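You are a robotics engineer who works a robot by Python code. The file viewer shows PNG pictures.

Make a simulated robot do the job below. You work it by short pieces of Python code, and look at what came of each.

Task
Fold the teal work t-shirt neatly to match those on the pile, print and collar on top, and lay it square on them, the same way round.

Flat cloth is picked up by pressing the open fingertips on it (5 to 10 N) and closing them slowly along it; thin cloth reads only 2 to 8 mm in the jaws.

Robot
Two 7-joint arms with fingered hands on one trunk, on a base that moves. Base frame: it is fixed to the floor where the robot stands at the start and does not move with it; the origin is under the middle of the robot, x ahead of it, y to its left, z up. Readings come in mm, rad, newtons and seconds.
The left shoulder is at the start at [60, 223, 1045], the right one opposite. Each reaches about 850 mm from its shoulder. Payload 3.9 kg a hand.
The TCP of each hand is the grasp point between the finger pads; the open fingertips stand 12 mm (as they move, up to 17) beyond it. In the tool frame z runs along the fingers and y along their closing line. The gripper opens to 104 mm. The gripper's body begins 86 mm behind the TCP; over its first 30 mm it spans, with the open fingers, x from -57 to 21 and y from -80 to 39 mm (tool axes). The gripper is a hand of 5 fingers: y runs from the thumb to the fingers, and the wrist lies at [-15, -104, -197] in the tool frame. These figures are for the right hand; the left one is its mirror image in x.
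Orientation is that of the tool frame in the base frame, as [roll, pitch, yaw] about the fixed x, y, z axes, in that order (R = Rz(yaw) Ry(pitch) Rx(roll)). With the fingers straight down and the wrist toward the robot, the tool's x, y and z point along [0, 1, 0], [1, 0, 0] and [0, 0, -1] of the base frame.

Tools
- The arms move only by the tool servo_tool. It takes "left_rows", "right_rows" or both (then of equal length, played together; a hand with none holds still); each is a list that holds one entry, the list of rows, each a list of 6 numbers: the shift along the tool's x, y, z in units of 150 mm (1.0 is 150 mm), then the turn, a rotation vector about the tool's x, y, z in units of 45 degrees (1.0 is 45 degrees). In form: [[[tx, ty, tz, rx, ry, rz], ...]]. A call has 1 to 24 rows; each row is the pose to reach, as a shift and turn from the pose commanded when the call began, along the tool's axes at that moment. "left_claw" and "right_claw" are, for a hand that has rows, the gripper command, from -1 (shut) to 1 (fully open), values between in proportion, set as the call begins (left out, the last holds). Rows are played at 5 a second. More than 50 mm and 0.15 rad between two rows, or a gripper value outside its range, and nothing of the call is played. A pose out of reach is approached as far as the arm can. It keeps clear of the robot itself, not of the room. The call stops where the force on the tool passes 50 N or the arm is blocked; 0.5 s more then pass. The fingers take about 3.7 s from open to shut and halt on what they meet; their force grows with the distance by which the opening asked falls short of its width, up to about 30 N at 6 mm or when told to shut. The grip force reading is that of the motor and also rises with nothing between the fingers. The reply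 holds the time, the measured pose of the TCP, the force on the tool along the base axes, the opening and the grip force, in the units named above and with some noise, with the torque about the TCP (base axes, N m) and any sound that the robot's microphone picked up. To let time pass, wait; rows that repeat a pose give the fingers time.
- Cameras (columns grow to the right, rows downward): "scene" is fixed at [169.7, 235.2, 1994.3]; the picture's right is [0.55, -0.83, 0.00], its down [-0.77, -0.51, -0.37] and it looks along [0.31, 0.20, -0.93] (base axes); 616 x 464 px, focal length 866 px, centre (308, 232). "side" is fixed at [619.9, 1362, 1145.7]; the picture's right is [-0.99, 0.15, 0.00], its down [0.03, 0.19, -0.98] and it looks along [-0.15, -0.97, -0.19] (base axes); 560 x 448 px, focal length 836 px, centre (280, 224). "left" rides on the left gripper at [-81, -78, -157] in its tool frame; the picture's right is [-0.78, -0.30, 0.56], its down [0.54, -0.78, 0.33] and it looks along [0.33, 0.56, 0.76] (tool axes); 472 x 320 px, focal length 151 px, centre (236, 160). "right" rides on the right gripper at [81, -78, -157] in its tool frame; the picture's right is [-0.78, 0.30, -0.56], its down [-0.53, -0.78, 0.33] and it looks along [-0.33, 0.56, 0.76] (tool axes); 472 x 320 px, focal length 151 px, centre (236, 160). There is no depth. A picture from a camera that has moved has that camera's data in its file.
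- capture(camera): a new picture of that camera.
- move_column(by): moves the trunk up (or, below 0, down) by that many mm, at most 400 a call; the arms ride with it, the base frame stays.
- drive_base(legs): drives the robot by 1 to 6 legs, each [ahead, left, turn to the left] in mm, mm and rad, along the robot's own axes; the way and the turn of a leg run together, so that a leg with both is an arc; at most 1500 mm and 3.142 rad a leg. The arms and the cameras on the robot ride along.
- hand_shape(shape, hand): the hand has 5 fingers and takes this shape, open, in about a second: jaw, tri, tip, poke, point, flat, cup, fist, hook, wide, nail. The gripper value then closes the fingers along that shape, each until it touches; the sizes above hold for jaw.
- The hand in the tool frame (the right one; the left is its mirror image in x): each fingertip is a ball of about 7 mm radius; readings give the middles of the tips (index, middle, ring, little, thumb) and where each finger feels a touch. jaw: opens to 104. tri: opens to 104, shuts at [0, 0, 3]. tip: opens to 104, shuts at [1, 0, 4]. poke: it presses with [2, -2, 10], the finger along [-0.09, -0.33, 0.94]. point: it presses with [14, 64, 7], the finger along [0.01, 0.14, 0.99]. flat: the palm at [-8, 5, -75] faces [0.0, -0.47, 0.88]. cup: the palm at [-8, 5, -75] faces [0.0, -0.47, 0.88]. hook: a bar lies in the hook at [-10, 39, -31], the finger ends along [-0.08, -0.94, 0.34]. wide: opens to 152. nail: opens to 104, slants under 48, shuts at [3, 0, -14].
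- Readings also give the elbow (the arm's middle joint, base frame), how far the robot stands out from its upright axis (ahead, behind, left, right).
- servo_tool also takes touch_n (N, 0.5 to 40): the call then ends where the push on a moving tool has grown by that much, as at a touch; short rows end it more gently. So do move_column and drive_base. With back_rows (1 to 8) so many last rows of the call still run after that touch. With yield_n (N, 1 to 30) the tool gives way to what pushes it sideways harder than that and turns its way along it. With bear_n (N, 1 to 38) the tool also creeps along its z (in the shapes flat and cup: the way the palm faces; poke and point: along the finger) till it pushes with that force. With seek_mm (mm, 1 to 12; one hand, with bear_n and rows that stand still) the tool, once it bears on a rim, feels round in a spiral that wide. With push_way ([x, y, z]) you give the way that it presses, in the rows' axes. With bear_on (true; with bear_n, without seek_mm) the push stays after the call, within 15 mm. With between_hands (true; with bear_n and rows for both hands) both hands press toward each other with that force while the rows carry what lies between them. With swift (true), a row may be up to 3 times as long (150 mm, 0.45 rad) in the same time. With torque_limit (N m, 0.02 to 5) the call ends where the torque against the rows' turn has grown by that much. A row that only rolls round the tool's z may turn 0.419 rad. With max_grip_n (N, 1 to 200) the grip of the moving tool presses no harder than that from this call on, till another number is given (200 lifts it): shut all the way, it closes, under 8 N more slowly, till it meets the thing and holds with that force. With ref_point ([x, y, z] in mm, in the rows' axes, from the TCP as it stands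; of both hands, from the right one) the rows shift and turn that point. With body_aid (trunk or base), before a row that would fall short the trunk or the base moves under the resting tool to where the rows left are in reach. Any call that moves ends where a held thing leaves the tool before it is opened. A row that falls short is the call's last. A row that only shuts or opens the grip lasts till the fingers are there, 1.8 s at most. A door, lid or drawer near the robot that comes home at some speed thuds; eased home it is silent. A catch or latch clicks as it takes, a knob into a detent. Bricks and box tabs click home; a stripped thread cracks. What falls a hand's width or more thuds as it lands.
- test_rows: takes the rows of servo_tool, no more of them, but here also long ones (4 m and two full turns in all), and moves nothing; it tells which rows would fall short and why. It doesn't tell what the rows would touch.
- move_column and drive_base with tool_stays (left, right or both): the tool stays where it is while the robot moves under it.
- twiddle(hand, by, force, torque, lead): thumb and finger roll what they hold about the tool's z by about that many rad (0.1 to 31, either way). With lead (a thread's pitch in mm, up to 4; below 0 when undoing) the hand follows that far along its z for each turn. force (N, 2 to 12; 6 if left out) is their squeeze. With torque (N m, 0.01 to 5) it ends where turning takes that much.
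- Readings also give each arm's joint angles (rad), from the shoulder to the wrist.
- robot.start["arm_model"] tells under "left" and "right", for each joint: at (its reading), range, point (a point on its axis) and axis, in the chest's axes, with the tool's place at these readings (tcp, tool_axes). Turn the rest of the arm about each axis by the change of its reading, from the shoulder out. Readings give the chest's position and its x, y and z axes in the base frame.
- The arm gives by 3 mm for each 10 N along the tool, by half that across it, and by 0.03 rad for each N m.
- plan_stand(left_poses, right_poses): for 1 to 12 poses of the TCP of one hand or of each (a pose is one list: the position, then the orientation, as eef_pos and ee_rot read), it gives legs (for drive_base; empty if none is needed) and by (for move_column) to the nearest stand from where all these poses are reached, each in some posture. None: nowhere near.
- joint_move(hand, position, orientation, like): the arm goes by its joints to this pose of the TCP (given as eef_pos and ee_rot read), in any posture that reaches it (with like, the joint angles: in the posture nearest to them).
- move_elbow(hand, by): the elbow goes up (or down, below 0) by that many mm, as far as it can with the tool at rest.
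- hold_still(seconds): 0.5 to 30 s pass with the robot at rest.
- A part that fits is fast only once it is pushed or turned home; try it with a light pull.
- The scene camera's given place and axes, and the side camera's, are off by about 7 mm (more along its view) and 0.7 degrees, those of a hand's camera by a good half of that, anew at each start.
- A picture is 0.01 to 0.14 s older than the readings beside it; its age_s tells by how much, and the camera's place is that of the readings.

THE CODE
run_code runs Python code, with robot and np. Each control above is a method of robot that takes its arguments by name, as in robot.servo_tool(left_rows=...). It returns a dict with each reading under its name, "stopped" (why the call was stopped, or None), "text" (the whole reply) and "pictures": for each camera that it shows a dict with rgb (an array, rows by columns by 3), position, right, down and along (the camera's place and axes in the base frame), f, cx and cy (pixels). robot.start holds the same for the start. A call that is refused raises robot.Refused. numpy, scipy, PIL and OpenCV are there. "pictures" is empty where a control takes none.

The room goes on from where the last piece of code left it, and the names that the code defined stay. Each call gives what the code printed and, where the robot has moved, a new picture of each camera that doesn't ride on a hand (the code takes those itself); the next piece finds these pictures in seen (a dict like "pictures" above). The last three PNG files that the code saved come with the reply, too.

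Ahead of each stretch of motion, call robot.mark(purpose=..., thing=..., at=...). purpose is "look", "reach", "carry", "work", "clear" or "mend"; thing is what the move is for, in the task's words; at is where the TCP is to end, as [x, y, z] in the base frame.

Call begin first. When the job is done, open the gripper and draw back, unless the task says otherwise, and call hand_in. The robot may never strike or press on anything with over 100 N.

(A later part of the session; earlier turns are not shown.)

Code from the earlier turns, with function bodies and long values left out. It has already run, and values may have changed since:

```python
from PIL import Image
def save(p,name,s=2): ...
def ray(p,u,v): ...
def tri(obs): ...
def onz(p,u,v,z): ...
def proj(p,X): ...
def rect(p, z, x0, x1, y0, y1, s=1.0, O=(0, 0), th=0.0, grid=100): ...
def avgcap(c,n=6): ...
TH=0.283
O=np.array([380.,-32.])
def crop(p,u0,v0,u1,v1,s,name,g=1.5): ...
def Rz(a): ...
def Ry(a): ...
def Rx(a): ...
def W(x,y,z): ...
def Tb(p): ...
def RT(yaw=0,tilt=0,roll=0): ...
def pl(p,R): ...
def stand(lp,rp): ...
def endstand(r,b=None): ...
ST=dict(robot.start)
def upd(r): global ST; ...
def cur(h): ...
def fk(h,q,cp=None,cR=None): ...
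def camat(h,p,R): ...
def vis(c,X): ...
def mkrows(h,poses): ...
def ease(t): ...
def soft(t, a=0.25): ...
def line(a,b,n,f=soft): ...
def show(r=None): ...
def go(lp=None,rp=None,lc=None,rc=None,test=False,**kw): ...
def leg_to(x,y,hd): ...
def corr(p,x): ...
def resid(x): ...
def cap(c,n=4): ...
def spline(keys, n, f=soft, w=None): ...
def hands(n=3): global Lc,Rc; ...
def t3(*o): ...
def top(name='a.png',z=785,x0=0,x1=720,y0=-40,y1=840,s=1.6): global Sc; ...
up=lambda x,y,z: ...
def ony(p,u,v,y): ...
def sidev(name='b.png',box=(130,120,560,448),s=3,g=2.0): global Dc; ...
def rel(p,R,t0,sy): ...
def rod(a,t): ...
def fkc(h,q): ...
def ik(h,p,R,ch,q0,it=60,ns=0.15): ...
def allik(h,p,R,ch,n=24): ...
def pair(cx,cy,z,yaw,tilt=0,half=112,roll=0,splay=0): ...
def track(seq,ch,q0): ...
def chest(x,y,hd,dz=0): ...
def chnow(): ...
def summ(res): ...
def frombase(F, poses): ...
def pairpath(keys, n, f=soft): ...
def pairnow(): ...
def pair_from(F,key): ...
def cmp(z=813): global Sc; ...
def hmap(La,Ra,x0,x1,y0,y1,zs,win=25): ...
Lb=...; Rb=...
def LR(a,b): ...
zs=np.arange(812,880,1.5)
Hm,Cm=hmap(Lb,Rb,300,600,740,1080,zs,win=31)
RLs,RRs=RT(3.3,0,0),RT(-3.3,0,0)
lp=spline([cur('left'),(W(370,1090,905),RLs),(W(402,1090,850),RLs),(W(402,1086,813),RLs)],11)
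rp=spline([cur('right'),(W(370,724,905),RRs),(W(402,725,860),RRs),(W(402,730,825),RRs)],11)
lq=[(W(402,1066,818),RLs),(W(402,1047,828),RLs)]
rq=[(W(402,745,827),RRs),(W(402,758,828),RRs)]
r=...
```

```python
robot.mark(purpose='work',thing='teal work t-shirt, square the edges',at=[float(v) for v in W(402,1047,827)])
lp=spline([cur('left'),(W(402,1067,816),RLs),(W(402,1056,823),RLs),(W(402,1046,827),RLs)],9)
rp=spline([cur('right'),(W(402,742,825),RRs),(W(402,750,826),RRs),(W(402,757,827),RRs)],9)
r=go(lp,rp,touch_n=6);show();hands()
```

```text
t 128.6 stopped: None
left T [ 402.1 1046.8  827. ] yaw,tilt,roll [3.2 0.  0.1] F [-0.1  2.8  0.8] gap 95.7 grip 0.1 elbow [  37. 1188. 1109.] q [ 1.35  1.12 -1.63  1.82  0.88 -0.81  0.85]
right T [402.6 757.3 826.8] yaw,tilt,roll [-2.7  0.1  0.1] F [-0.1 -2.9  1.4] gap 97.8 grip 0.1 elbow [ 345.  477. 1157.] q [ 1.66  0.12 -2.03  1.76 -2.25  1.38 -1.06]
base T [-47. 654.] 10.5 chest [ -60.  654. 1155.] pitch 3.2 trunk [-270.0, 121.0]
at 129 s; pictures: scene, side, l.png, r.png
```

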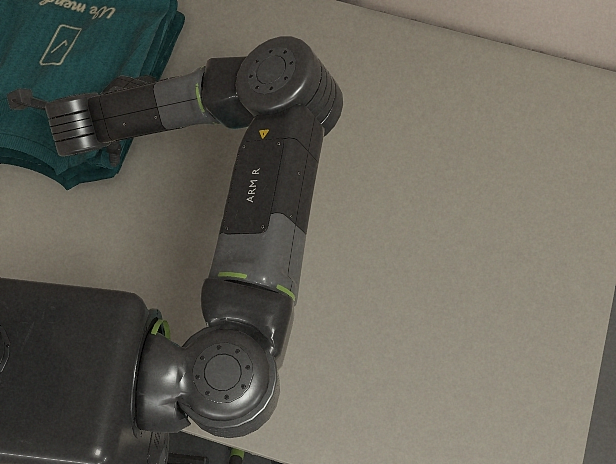

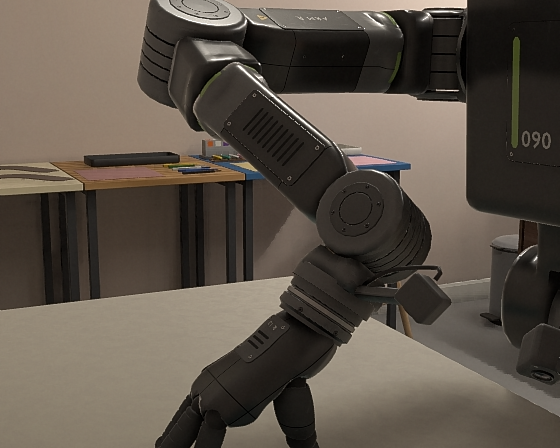

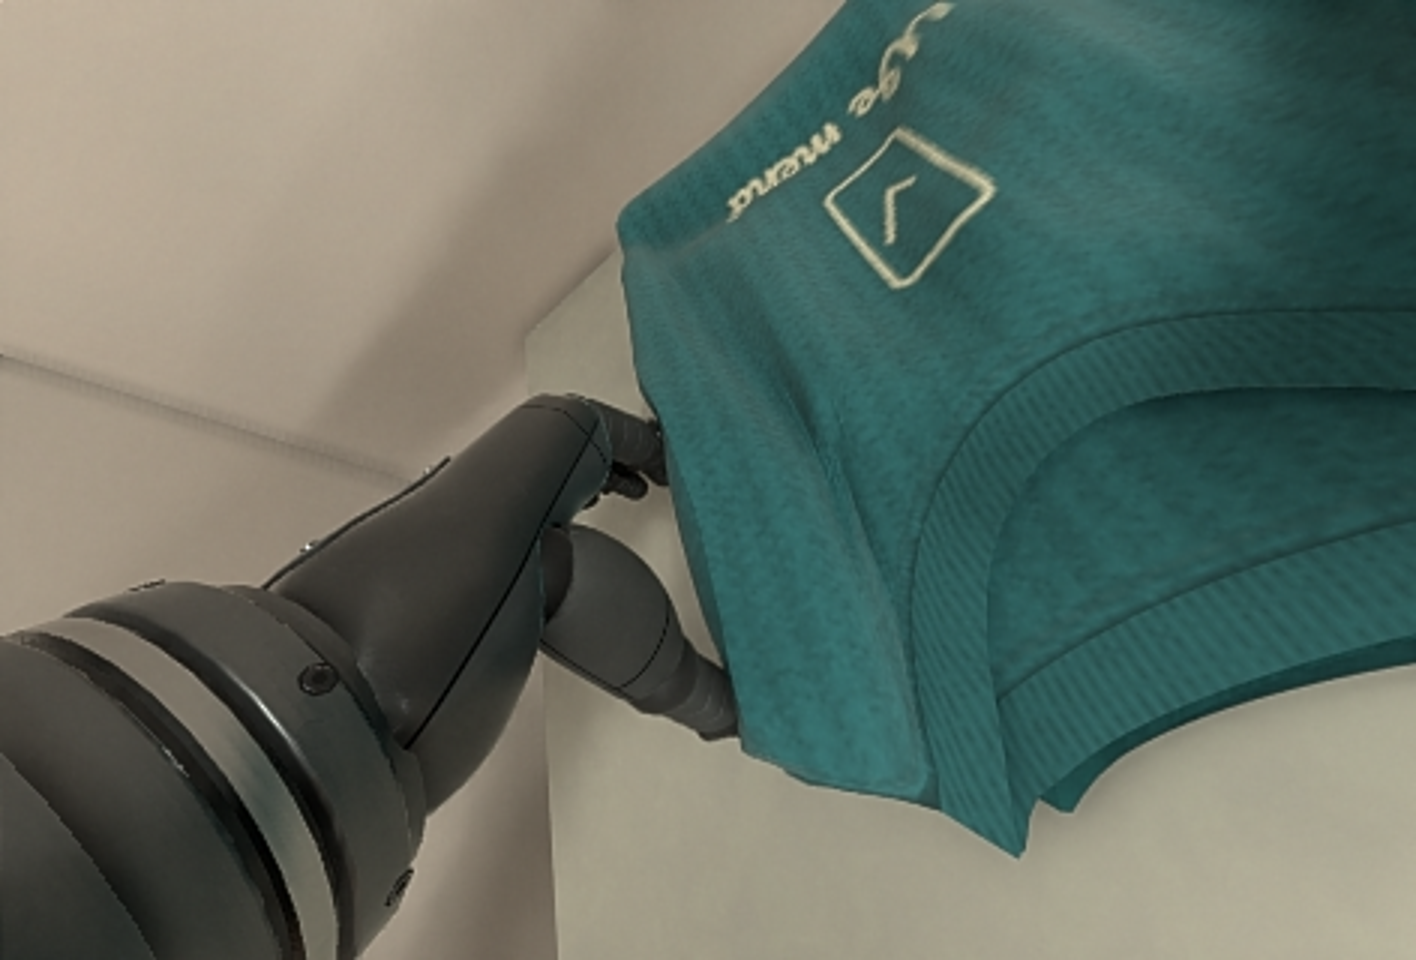

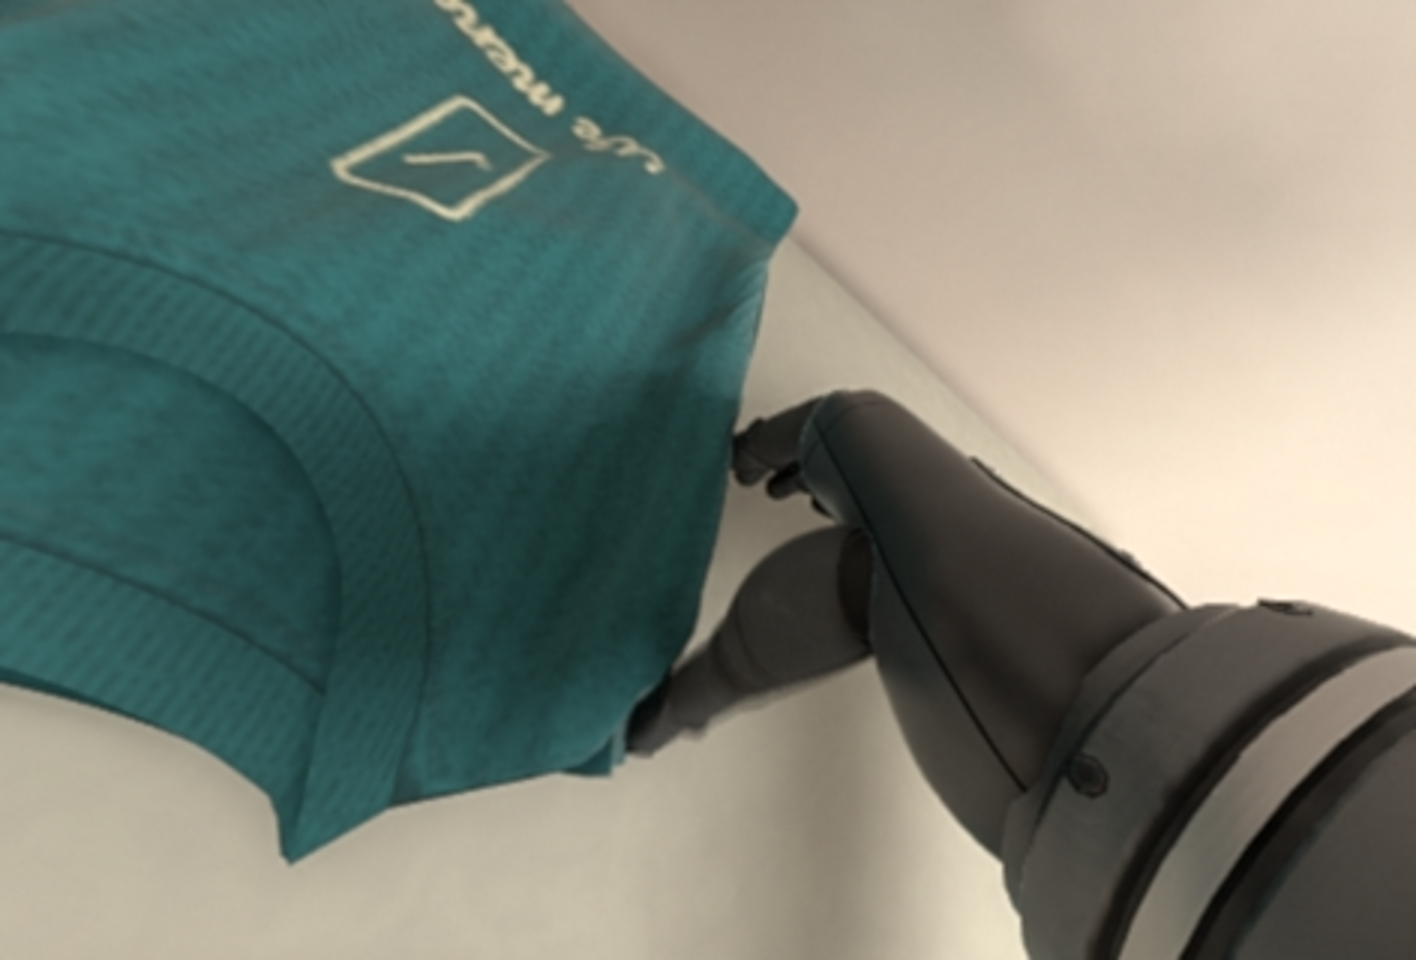

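```python
import inspect
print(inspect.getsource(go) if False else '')
for h in ('left','right'):
    p,R=cur(h); print(h,Tb(p))
lp=spline([cur('left'),(W(400,1080,832),RT(3.3,0,0)),(W(360,1092,900),RT(2.5,3,-1)),(W(215,1075,975),RT(0.7,8,-4))],14)
rp=spline([cur('right'),(W(400,724,832),RT(-3.3,0,0)),(W(360,712,900),RT(-1.5,3,1)),(W(215,725,975),RT(0.7,8,4))],14)
for a,b in zip(lp,rp): print(np.round(Tb(a[0])),np.round(Tb(b[0])))
r=go(lp,rp,test=True)
print(r['text'] if isinstance(r,dict) else r)
```

```text
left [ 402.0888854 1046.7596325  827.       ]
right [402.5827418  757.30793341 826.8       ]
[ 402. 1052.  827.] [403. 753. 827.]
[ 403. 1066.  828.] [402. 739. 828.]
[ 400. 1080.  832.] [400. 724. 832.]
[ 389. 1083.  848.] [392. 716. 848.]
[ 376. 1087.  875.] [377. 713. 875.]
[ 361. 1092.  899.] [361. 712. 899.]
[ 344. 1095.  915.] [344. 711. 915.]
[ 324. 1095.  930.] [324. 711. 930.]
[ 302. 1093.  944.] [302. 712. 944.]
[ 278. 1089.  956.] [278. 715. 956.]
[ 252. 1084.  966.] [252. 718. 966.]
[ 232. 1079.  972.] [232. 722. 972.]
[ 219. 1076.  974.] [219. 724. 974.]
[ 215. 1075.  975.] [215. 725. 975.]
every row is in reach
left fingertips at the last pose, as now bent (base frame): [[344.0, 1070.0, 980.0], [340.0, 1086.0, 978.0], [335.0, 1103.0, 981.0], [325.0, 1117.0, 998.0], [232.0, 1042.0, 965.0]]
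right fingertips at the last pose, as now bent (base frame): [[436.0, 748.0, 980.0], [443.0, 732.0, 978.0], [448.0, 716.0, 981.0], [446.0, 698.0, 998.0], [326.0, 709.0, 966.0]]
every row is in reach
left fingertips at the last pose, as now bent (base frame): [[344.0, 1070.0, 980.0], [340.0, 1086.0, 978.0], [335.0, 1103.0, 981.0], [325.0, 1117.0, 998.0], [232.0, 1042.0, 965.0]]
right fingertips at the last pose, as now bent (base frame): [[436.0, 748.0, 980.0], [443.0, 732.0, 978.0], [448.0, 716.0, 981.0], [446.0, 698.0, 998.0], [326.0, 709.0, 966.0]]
at 133 s; pictures: scene, side
```

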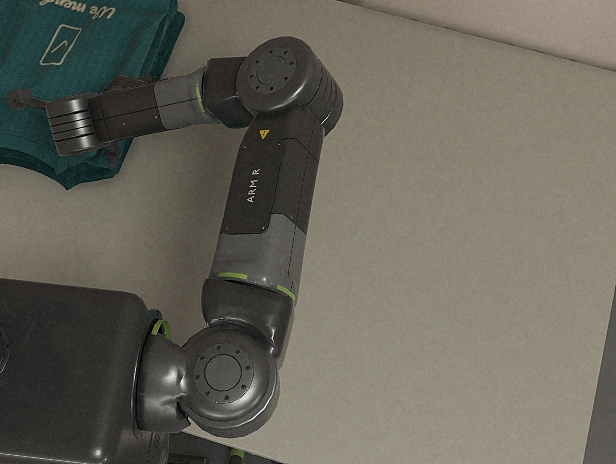

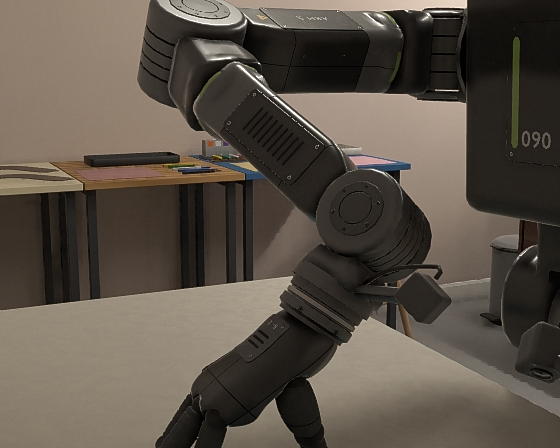

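```python
robot.mark(purpose='clear',thing='teal work t-shirt',at=[float(v) for v in W(215,1075,975)])
r=go(lp,rp)
show()
Lb=cap('left',10);Rb=cap('right',10)
crop(Lb,200,0,472,230,5,'a.png'); crop(Rb,0,0,272,230,5,'b.png')
```

```text
t 137.1 stopped: None
left T [ 214.8 1073.5  974.1] yaw,tilt,roll [ 0.7  8.1 -3.7] F [-0.2 -0.  -0.2] gap 96.6 grip 0.1 elbow [-209. 1171. 1160.] q [ 1.57  1.92 -1.53  2.41  1.32 -0.8   0.45]
right T [214.3 726.8 975.3] yaw,tilt,roll [0.4 8.1 3.7] F [-0.2 -0.4 -0.2] gap 99.0 grip 0.0 elbow [ 316.  530. 1261.] q [ 1.96 -0.05 -1.73  2.4  -1.91  1.86 -0.52]
base T [-47. 654.] 10.5 chest [ -62.  654. 1156.] pitch 3.1 trunk [-270.0, 121.0]
at 139 s; pictures: scene, side, a.png, b.png
```

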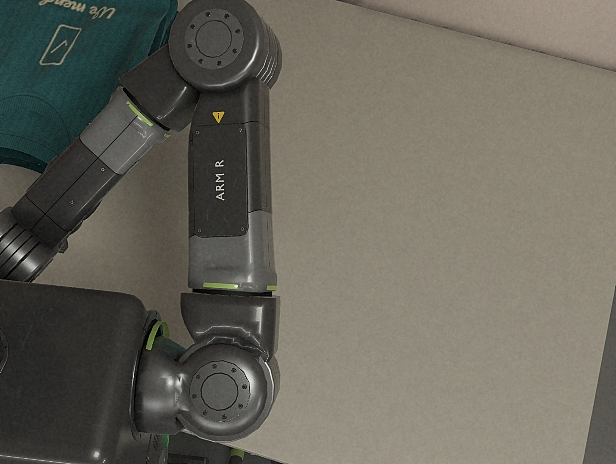

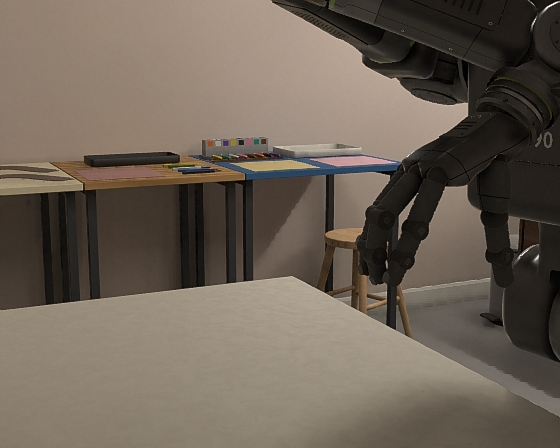

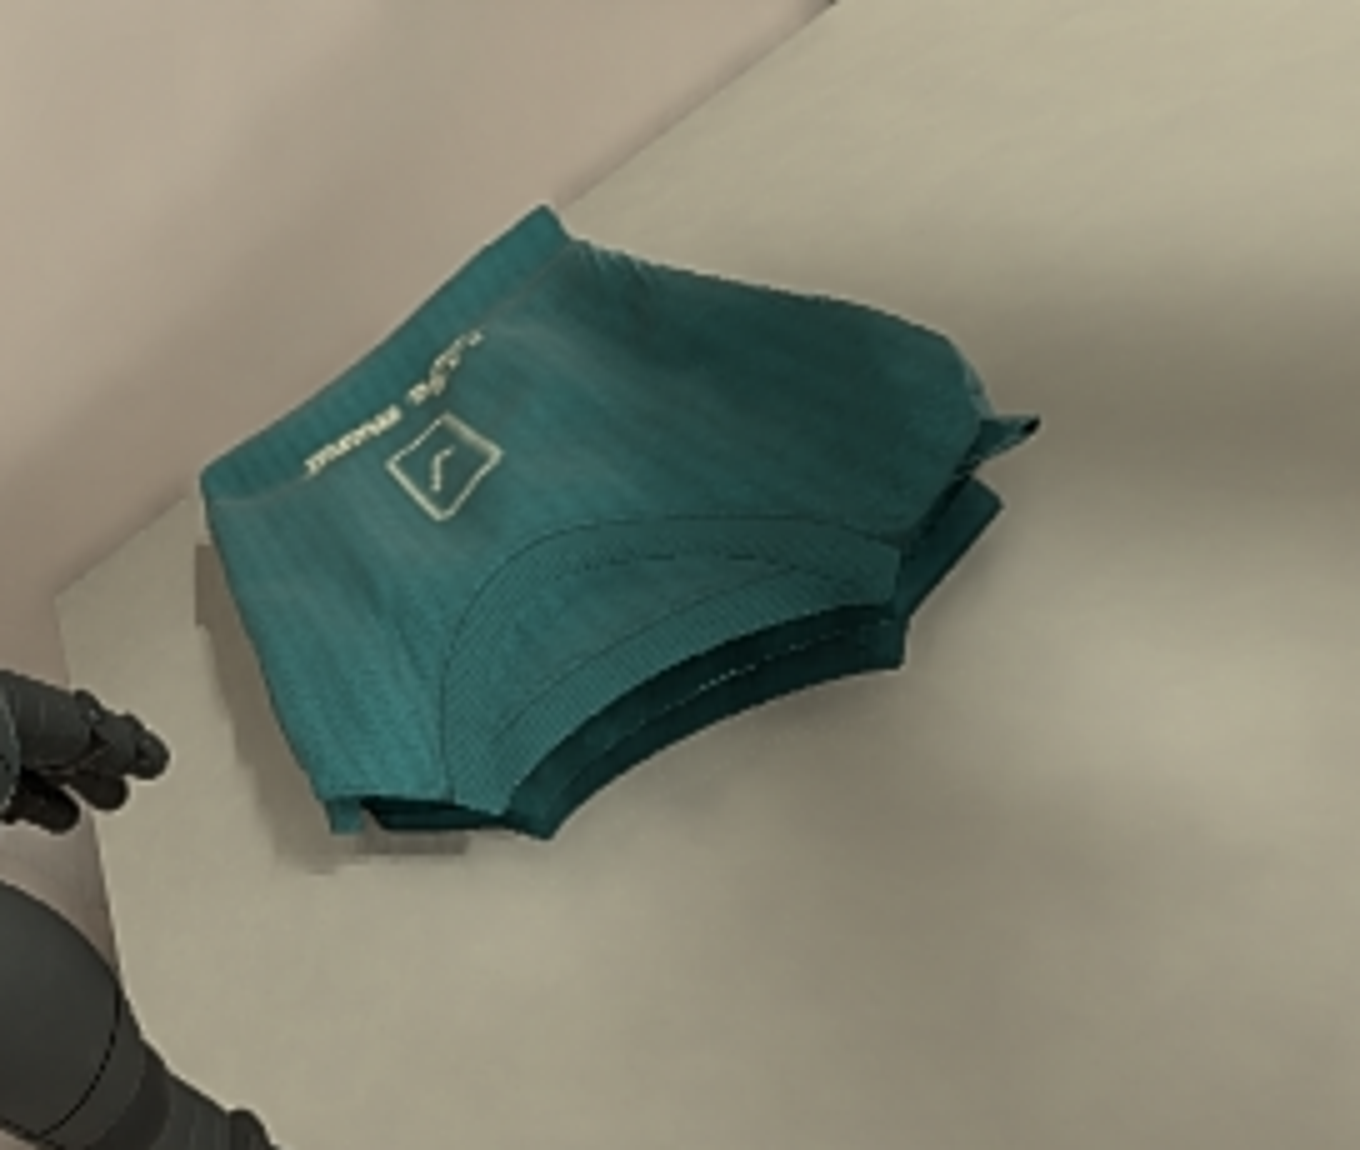

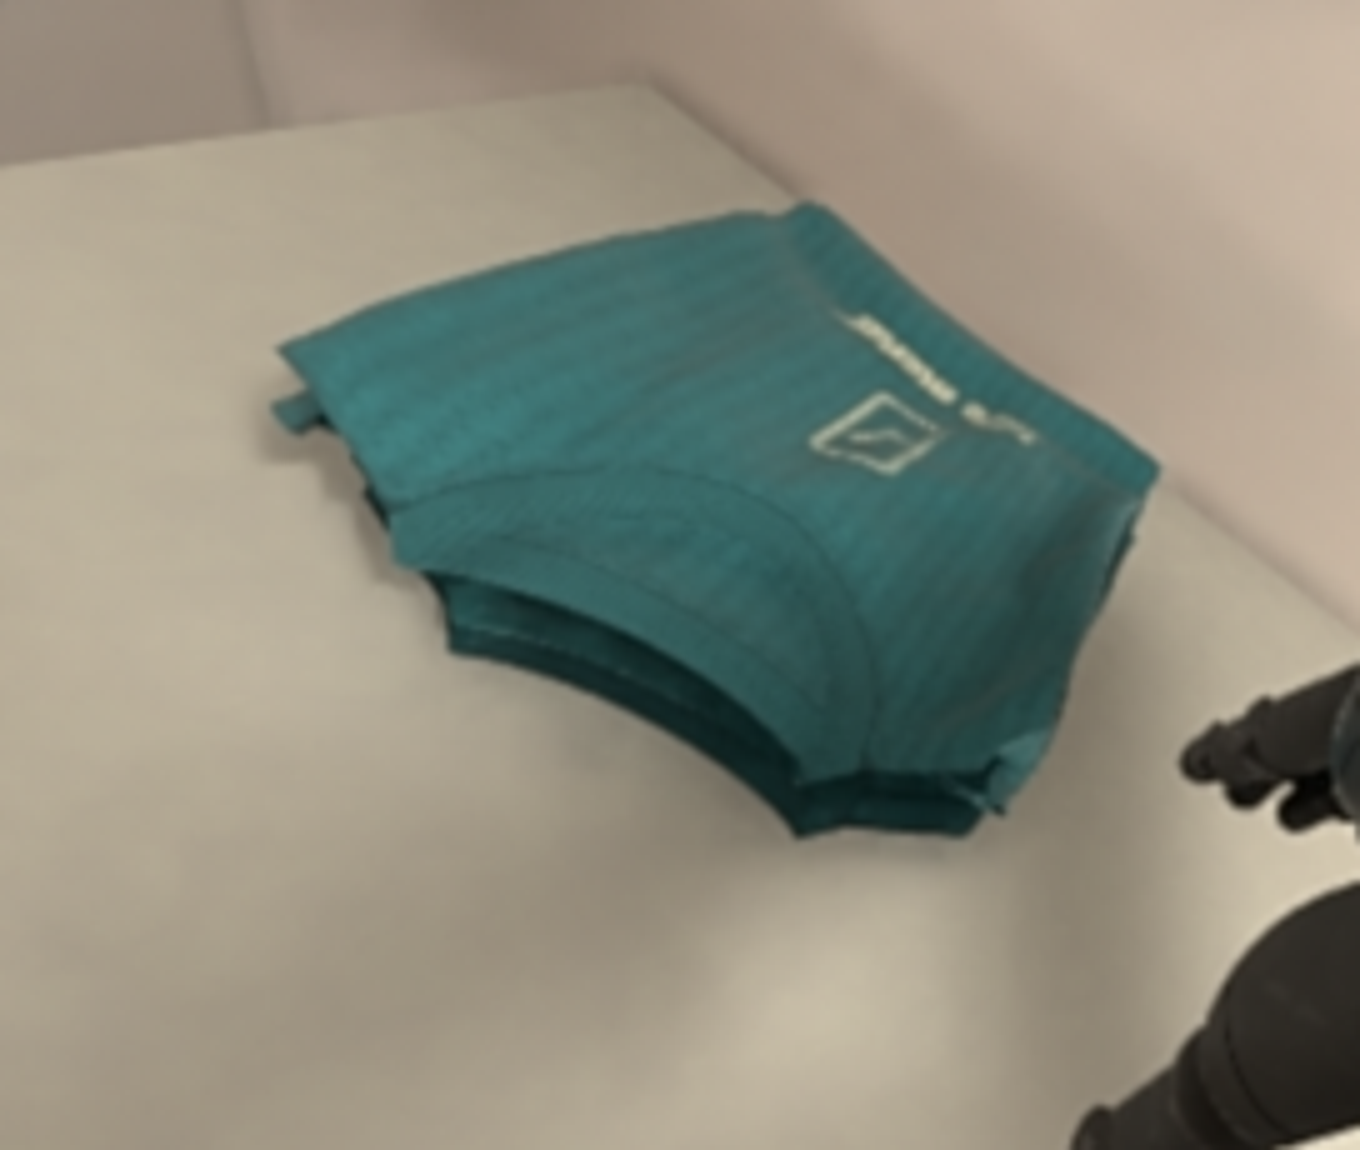

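```python
def Lp(u,v): return (Lb,200+u/5-0.5,v/5-0.5)
def Rp(u,v): return (Rb,u/5-0.5,v/5-0.5)
pts={'collarL':(Lp(502,815),Rp(398,562)),'collarR':(Lp(895,600),Rp(803,783)),
'pile collarL bottom':(Lp(548,840),Rp(450,652)),'pile collarR bottom':(Lp(903,665),Rp(800,838)),
'shoulderL':(Lp(318,796),Rp(277,348)),'hemL a':(Lp(333,833),Rp(272,410)),'hemL b':(Lp(360,830),Rp(293,434)),
'hemR':(Lp(1040,420),Rp(1005,813)),'pile shoulderR bottom':(Lp(1002,505),Rp(965,838)),
'farL':(Lp(203,472),Rp(808,202)),'farR':(Lp(545,205),Rp(1160,467)),
'print near-left':(Lp(442,520),Rp(810,446)),'print near-right':(Lp(500,455),Rp(893,474)),'print far-right':(Lp(448,415),Rp(942,432)),'print far-left':(Lp(388,465),Rp(880,393))}
for k,(a,b) in pts.items(): print(k,t3(a,b))
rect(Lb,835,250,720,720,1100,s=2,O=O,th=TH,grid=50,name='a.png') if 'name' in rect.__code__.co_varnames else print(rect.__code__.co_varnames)
```

```text
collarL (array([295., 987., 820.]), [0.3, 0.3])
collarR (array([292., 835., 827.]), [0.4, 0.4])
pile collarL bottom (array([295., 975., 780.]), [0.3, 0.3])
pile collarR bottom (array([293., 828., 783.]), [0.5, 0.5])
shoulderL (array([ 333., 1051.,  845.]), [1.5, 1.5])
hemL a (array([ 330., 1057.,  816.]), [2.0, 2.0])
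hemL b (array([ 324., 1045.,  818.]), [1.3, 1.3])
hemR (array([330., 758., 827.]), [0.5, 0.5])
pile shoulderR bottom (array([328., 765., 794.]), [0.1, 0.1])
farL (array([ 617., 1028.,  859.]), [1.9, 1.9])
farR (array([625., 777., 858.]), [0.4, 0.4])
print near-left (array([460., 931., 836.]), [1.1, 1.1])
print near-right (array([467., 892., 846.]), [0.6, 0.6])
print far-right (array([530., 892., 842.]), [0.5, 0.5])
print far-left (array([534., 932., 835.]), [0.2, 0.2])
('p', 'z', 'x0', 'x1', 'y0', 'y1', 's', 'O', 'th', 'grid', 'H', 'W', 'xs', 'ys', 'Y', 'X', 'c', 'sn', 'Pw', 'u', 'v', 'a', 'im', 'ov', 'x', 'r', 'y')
at 139 s; pictures: none, as the robot has not moved
```

```python
a=rect(Lb,838,250,720,720,1100,s=2,O=O,th=TH,grid=50)
b=rect(Rb,838,250,720,720,1100,s=2,O=O,th=TH,grid=50)
print(type(a))
from PIL import Image
A=np.asarray(a);B=np.asarray(b)
Image.fromarray(np.hstack([A,B]).astype(np.uint8)).save('a.png')
try:
    c=cmp(825); print(type(c))
except Exception as e: print(e)
```

```text
<class 'numpy.ndarray'>
<class 'NoneType'>
at 142 s; pictures: a.png, c.png
```

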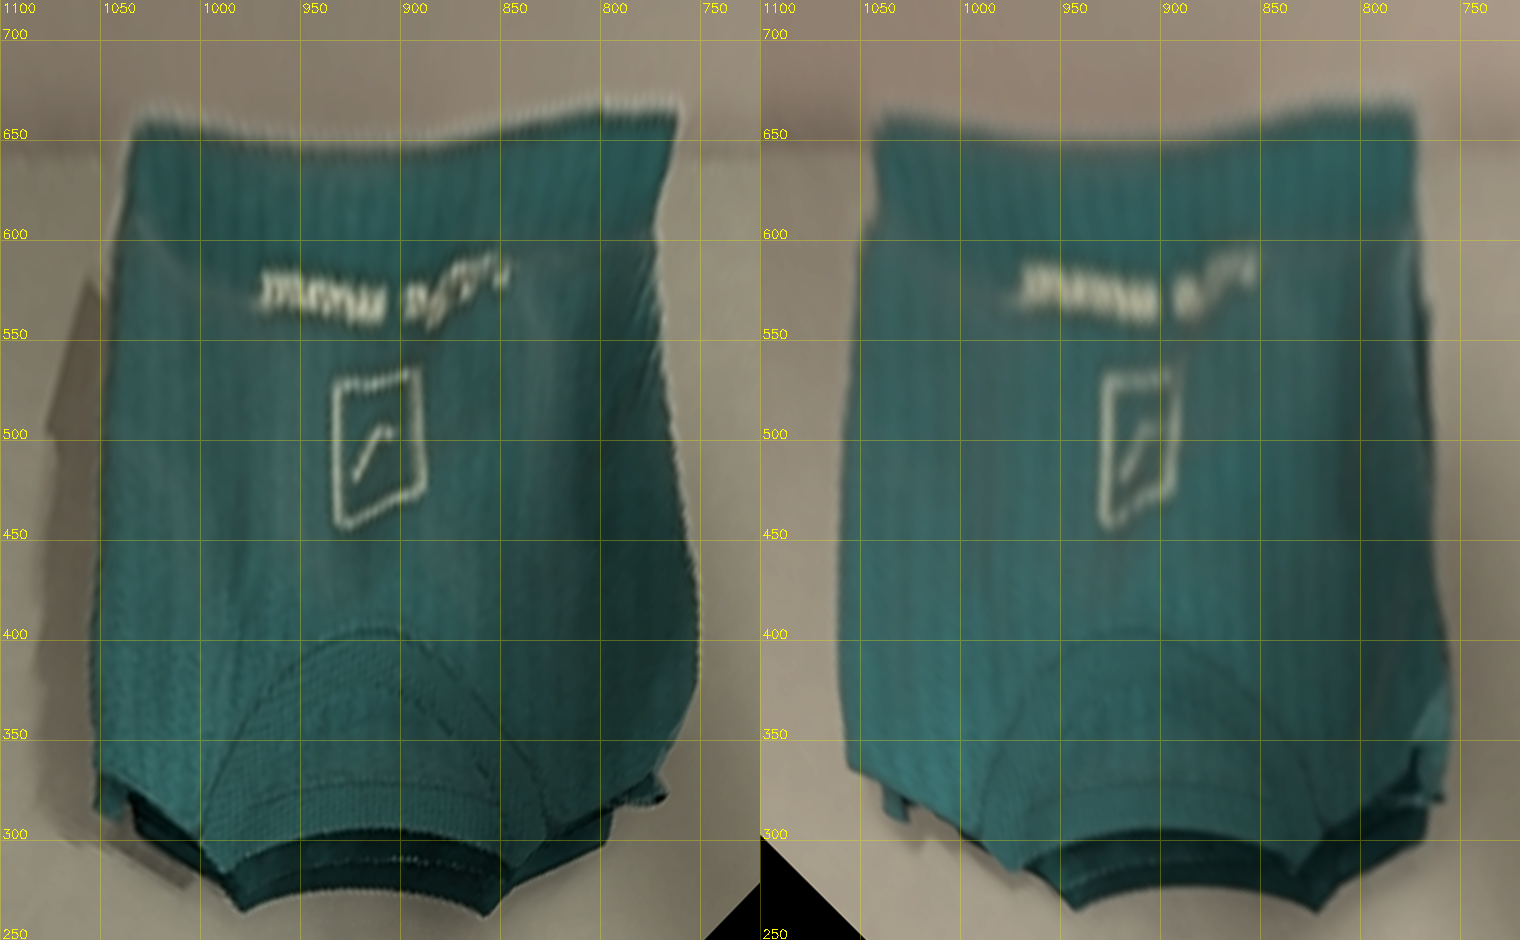

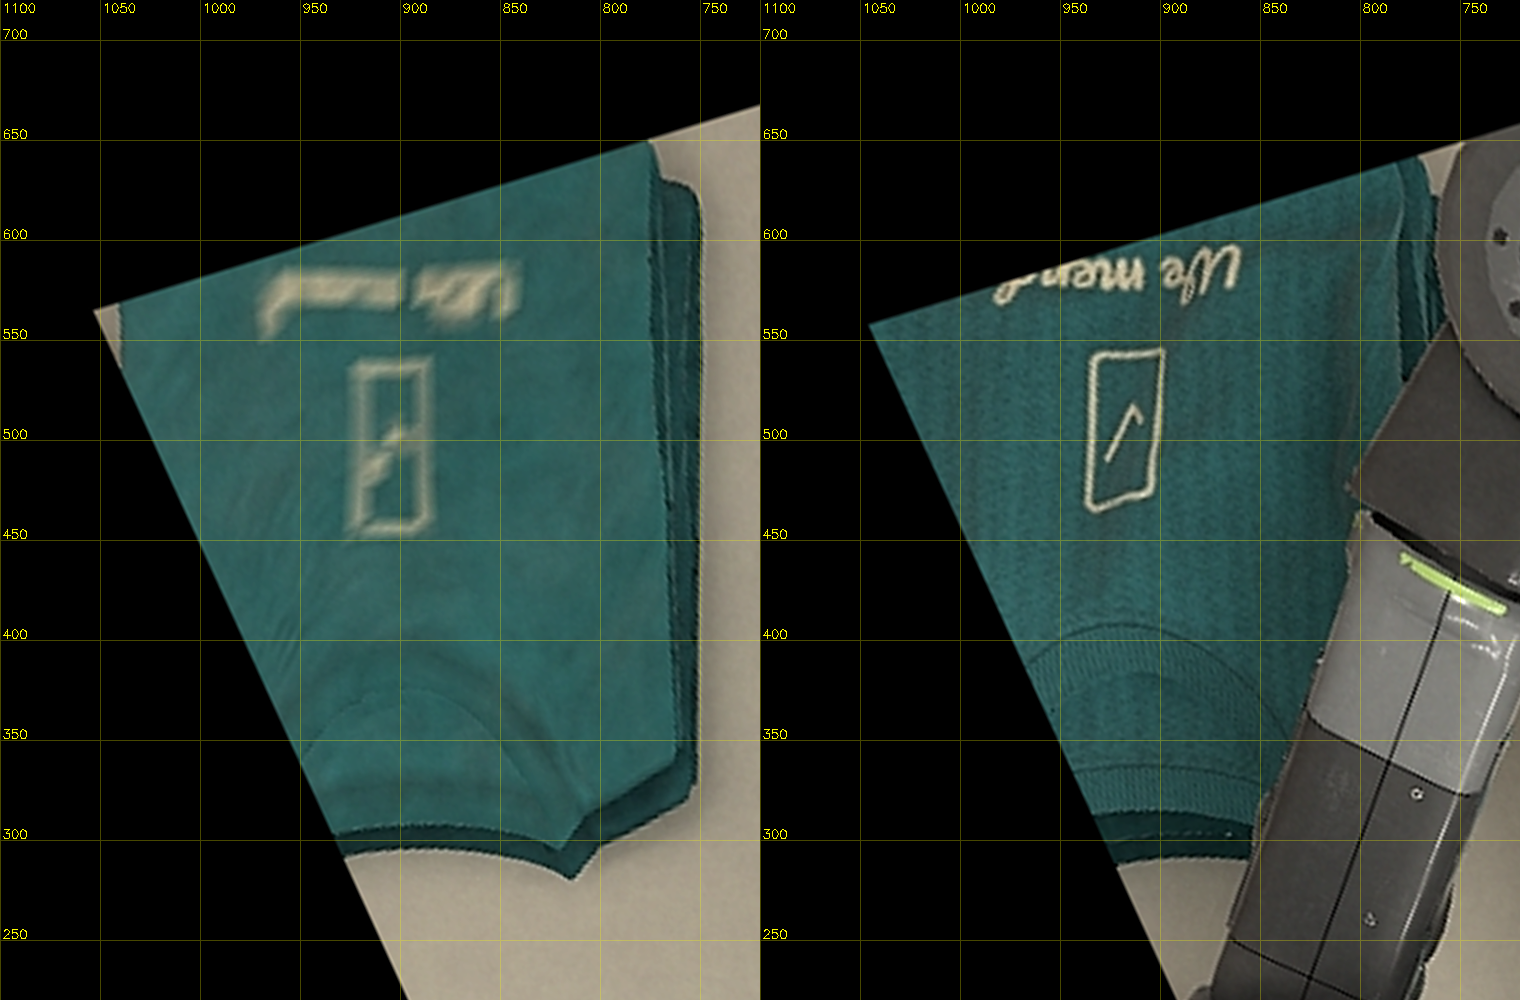

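```python
L2=cap('left',10);R2=cap('right',10)
import cv2
for n,a,b,sl in (('L',Lb,L2,(slice(30,180),slice(230,420))),('R',Rb,R2,(slice(30,180),slice(45,240)))):
    A=cv2.GaussianBlur(np.asarray(a['rgb'],np.float32)[sl].mean(2),(0,0),0.8);B=cv2.GaussianBlur(np.asarray(b['rgb'],np.float32)[sl].mean(2),(0,0),0.8)
    d=np.abs(A-B); print(n,d.mean(),d.max(),cv2.phaseCorrelate(A,B))
crop(L2,200,0,472,230,4,'a.png'); crop(R2,0,0,272,230,4,'b.png')
```

```text
L 1.5378165 4.6136875 ((-0.005365152455965472, 0.009045671206266093), 1.0018056112693416)
R 1.3457526 2.674118 ((0.014737405532784464, -0.006792924379695364), 0.9987562166849772)
at 146 s; pictures: a.png, b.png
```

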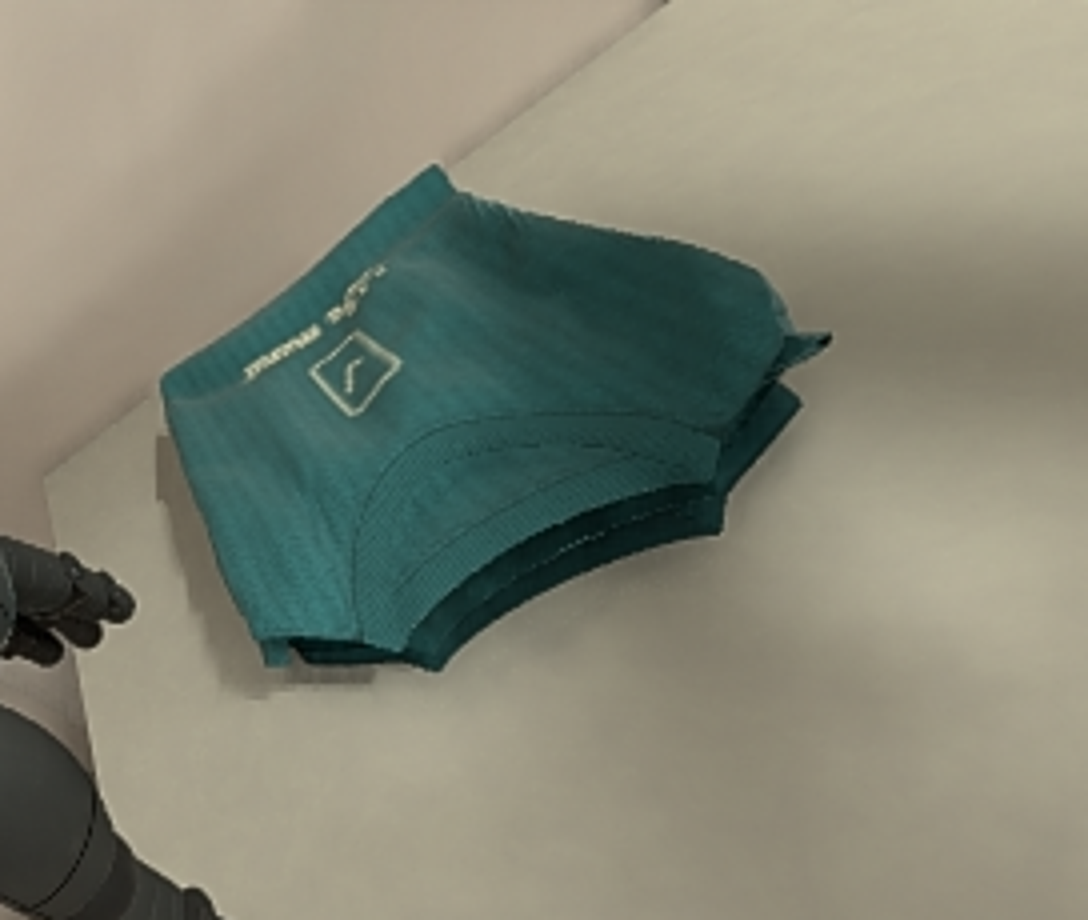

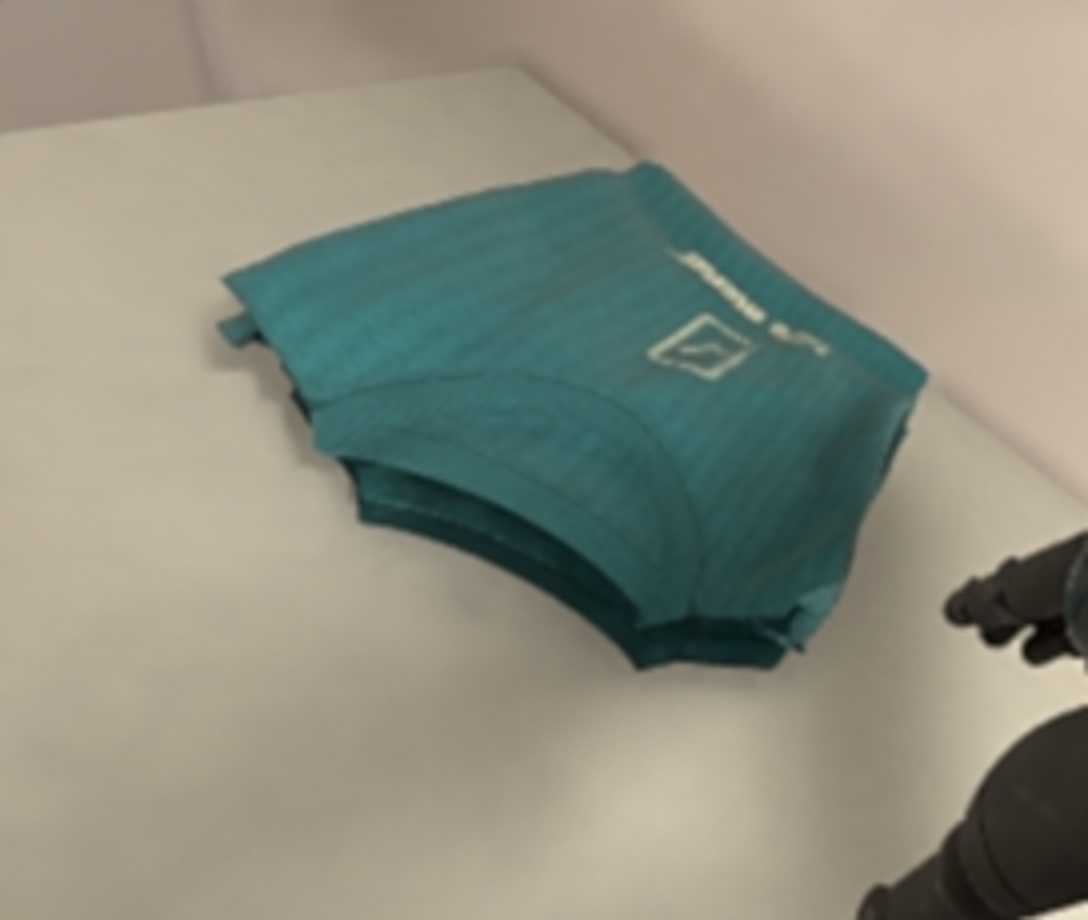

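Request:
hand_in()

```text
Handed in.
```

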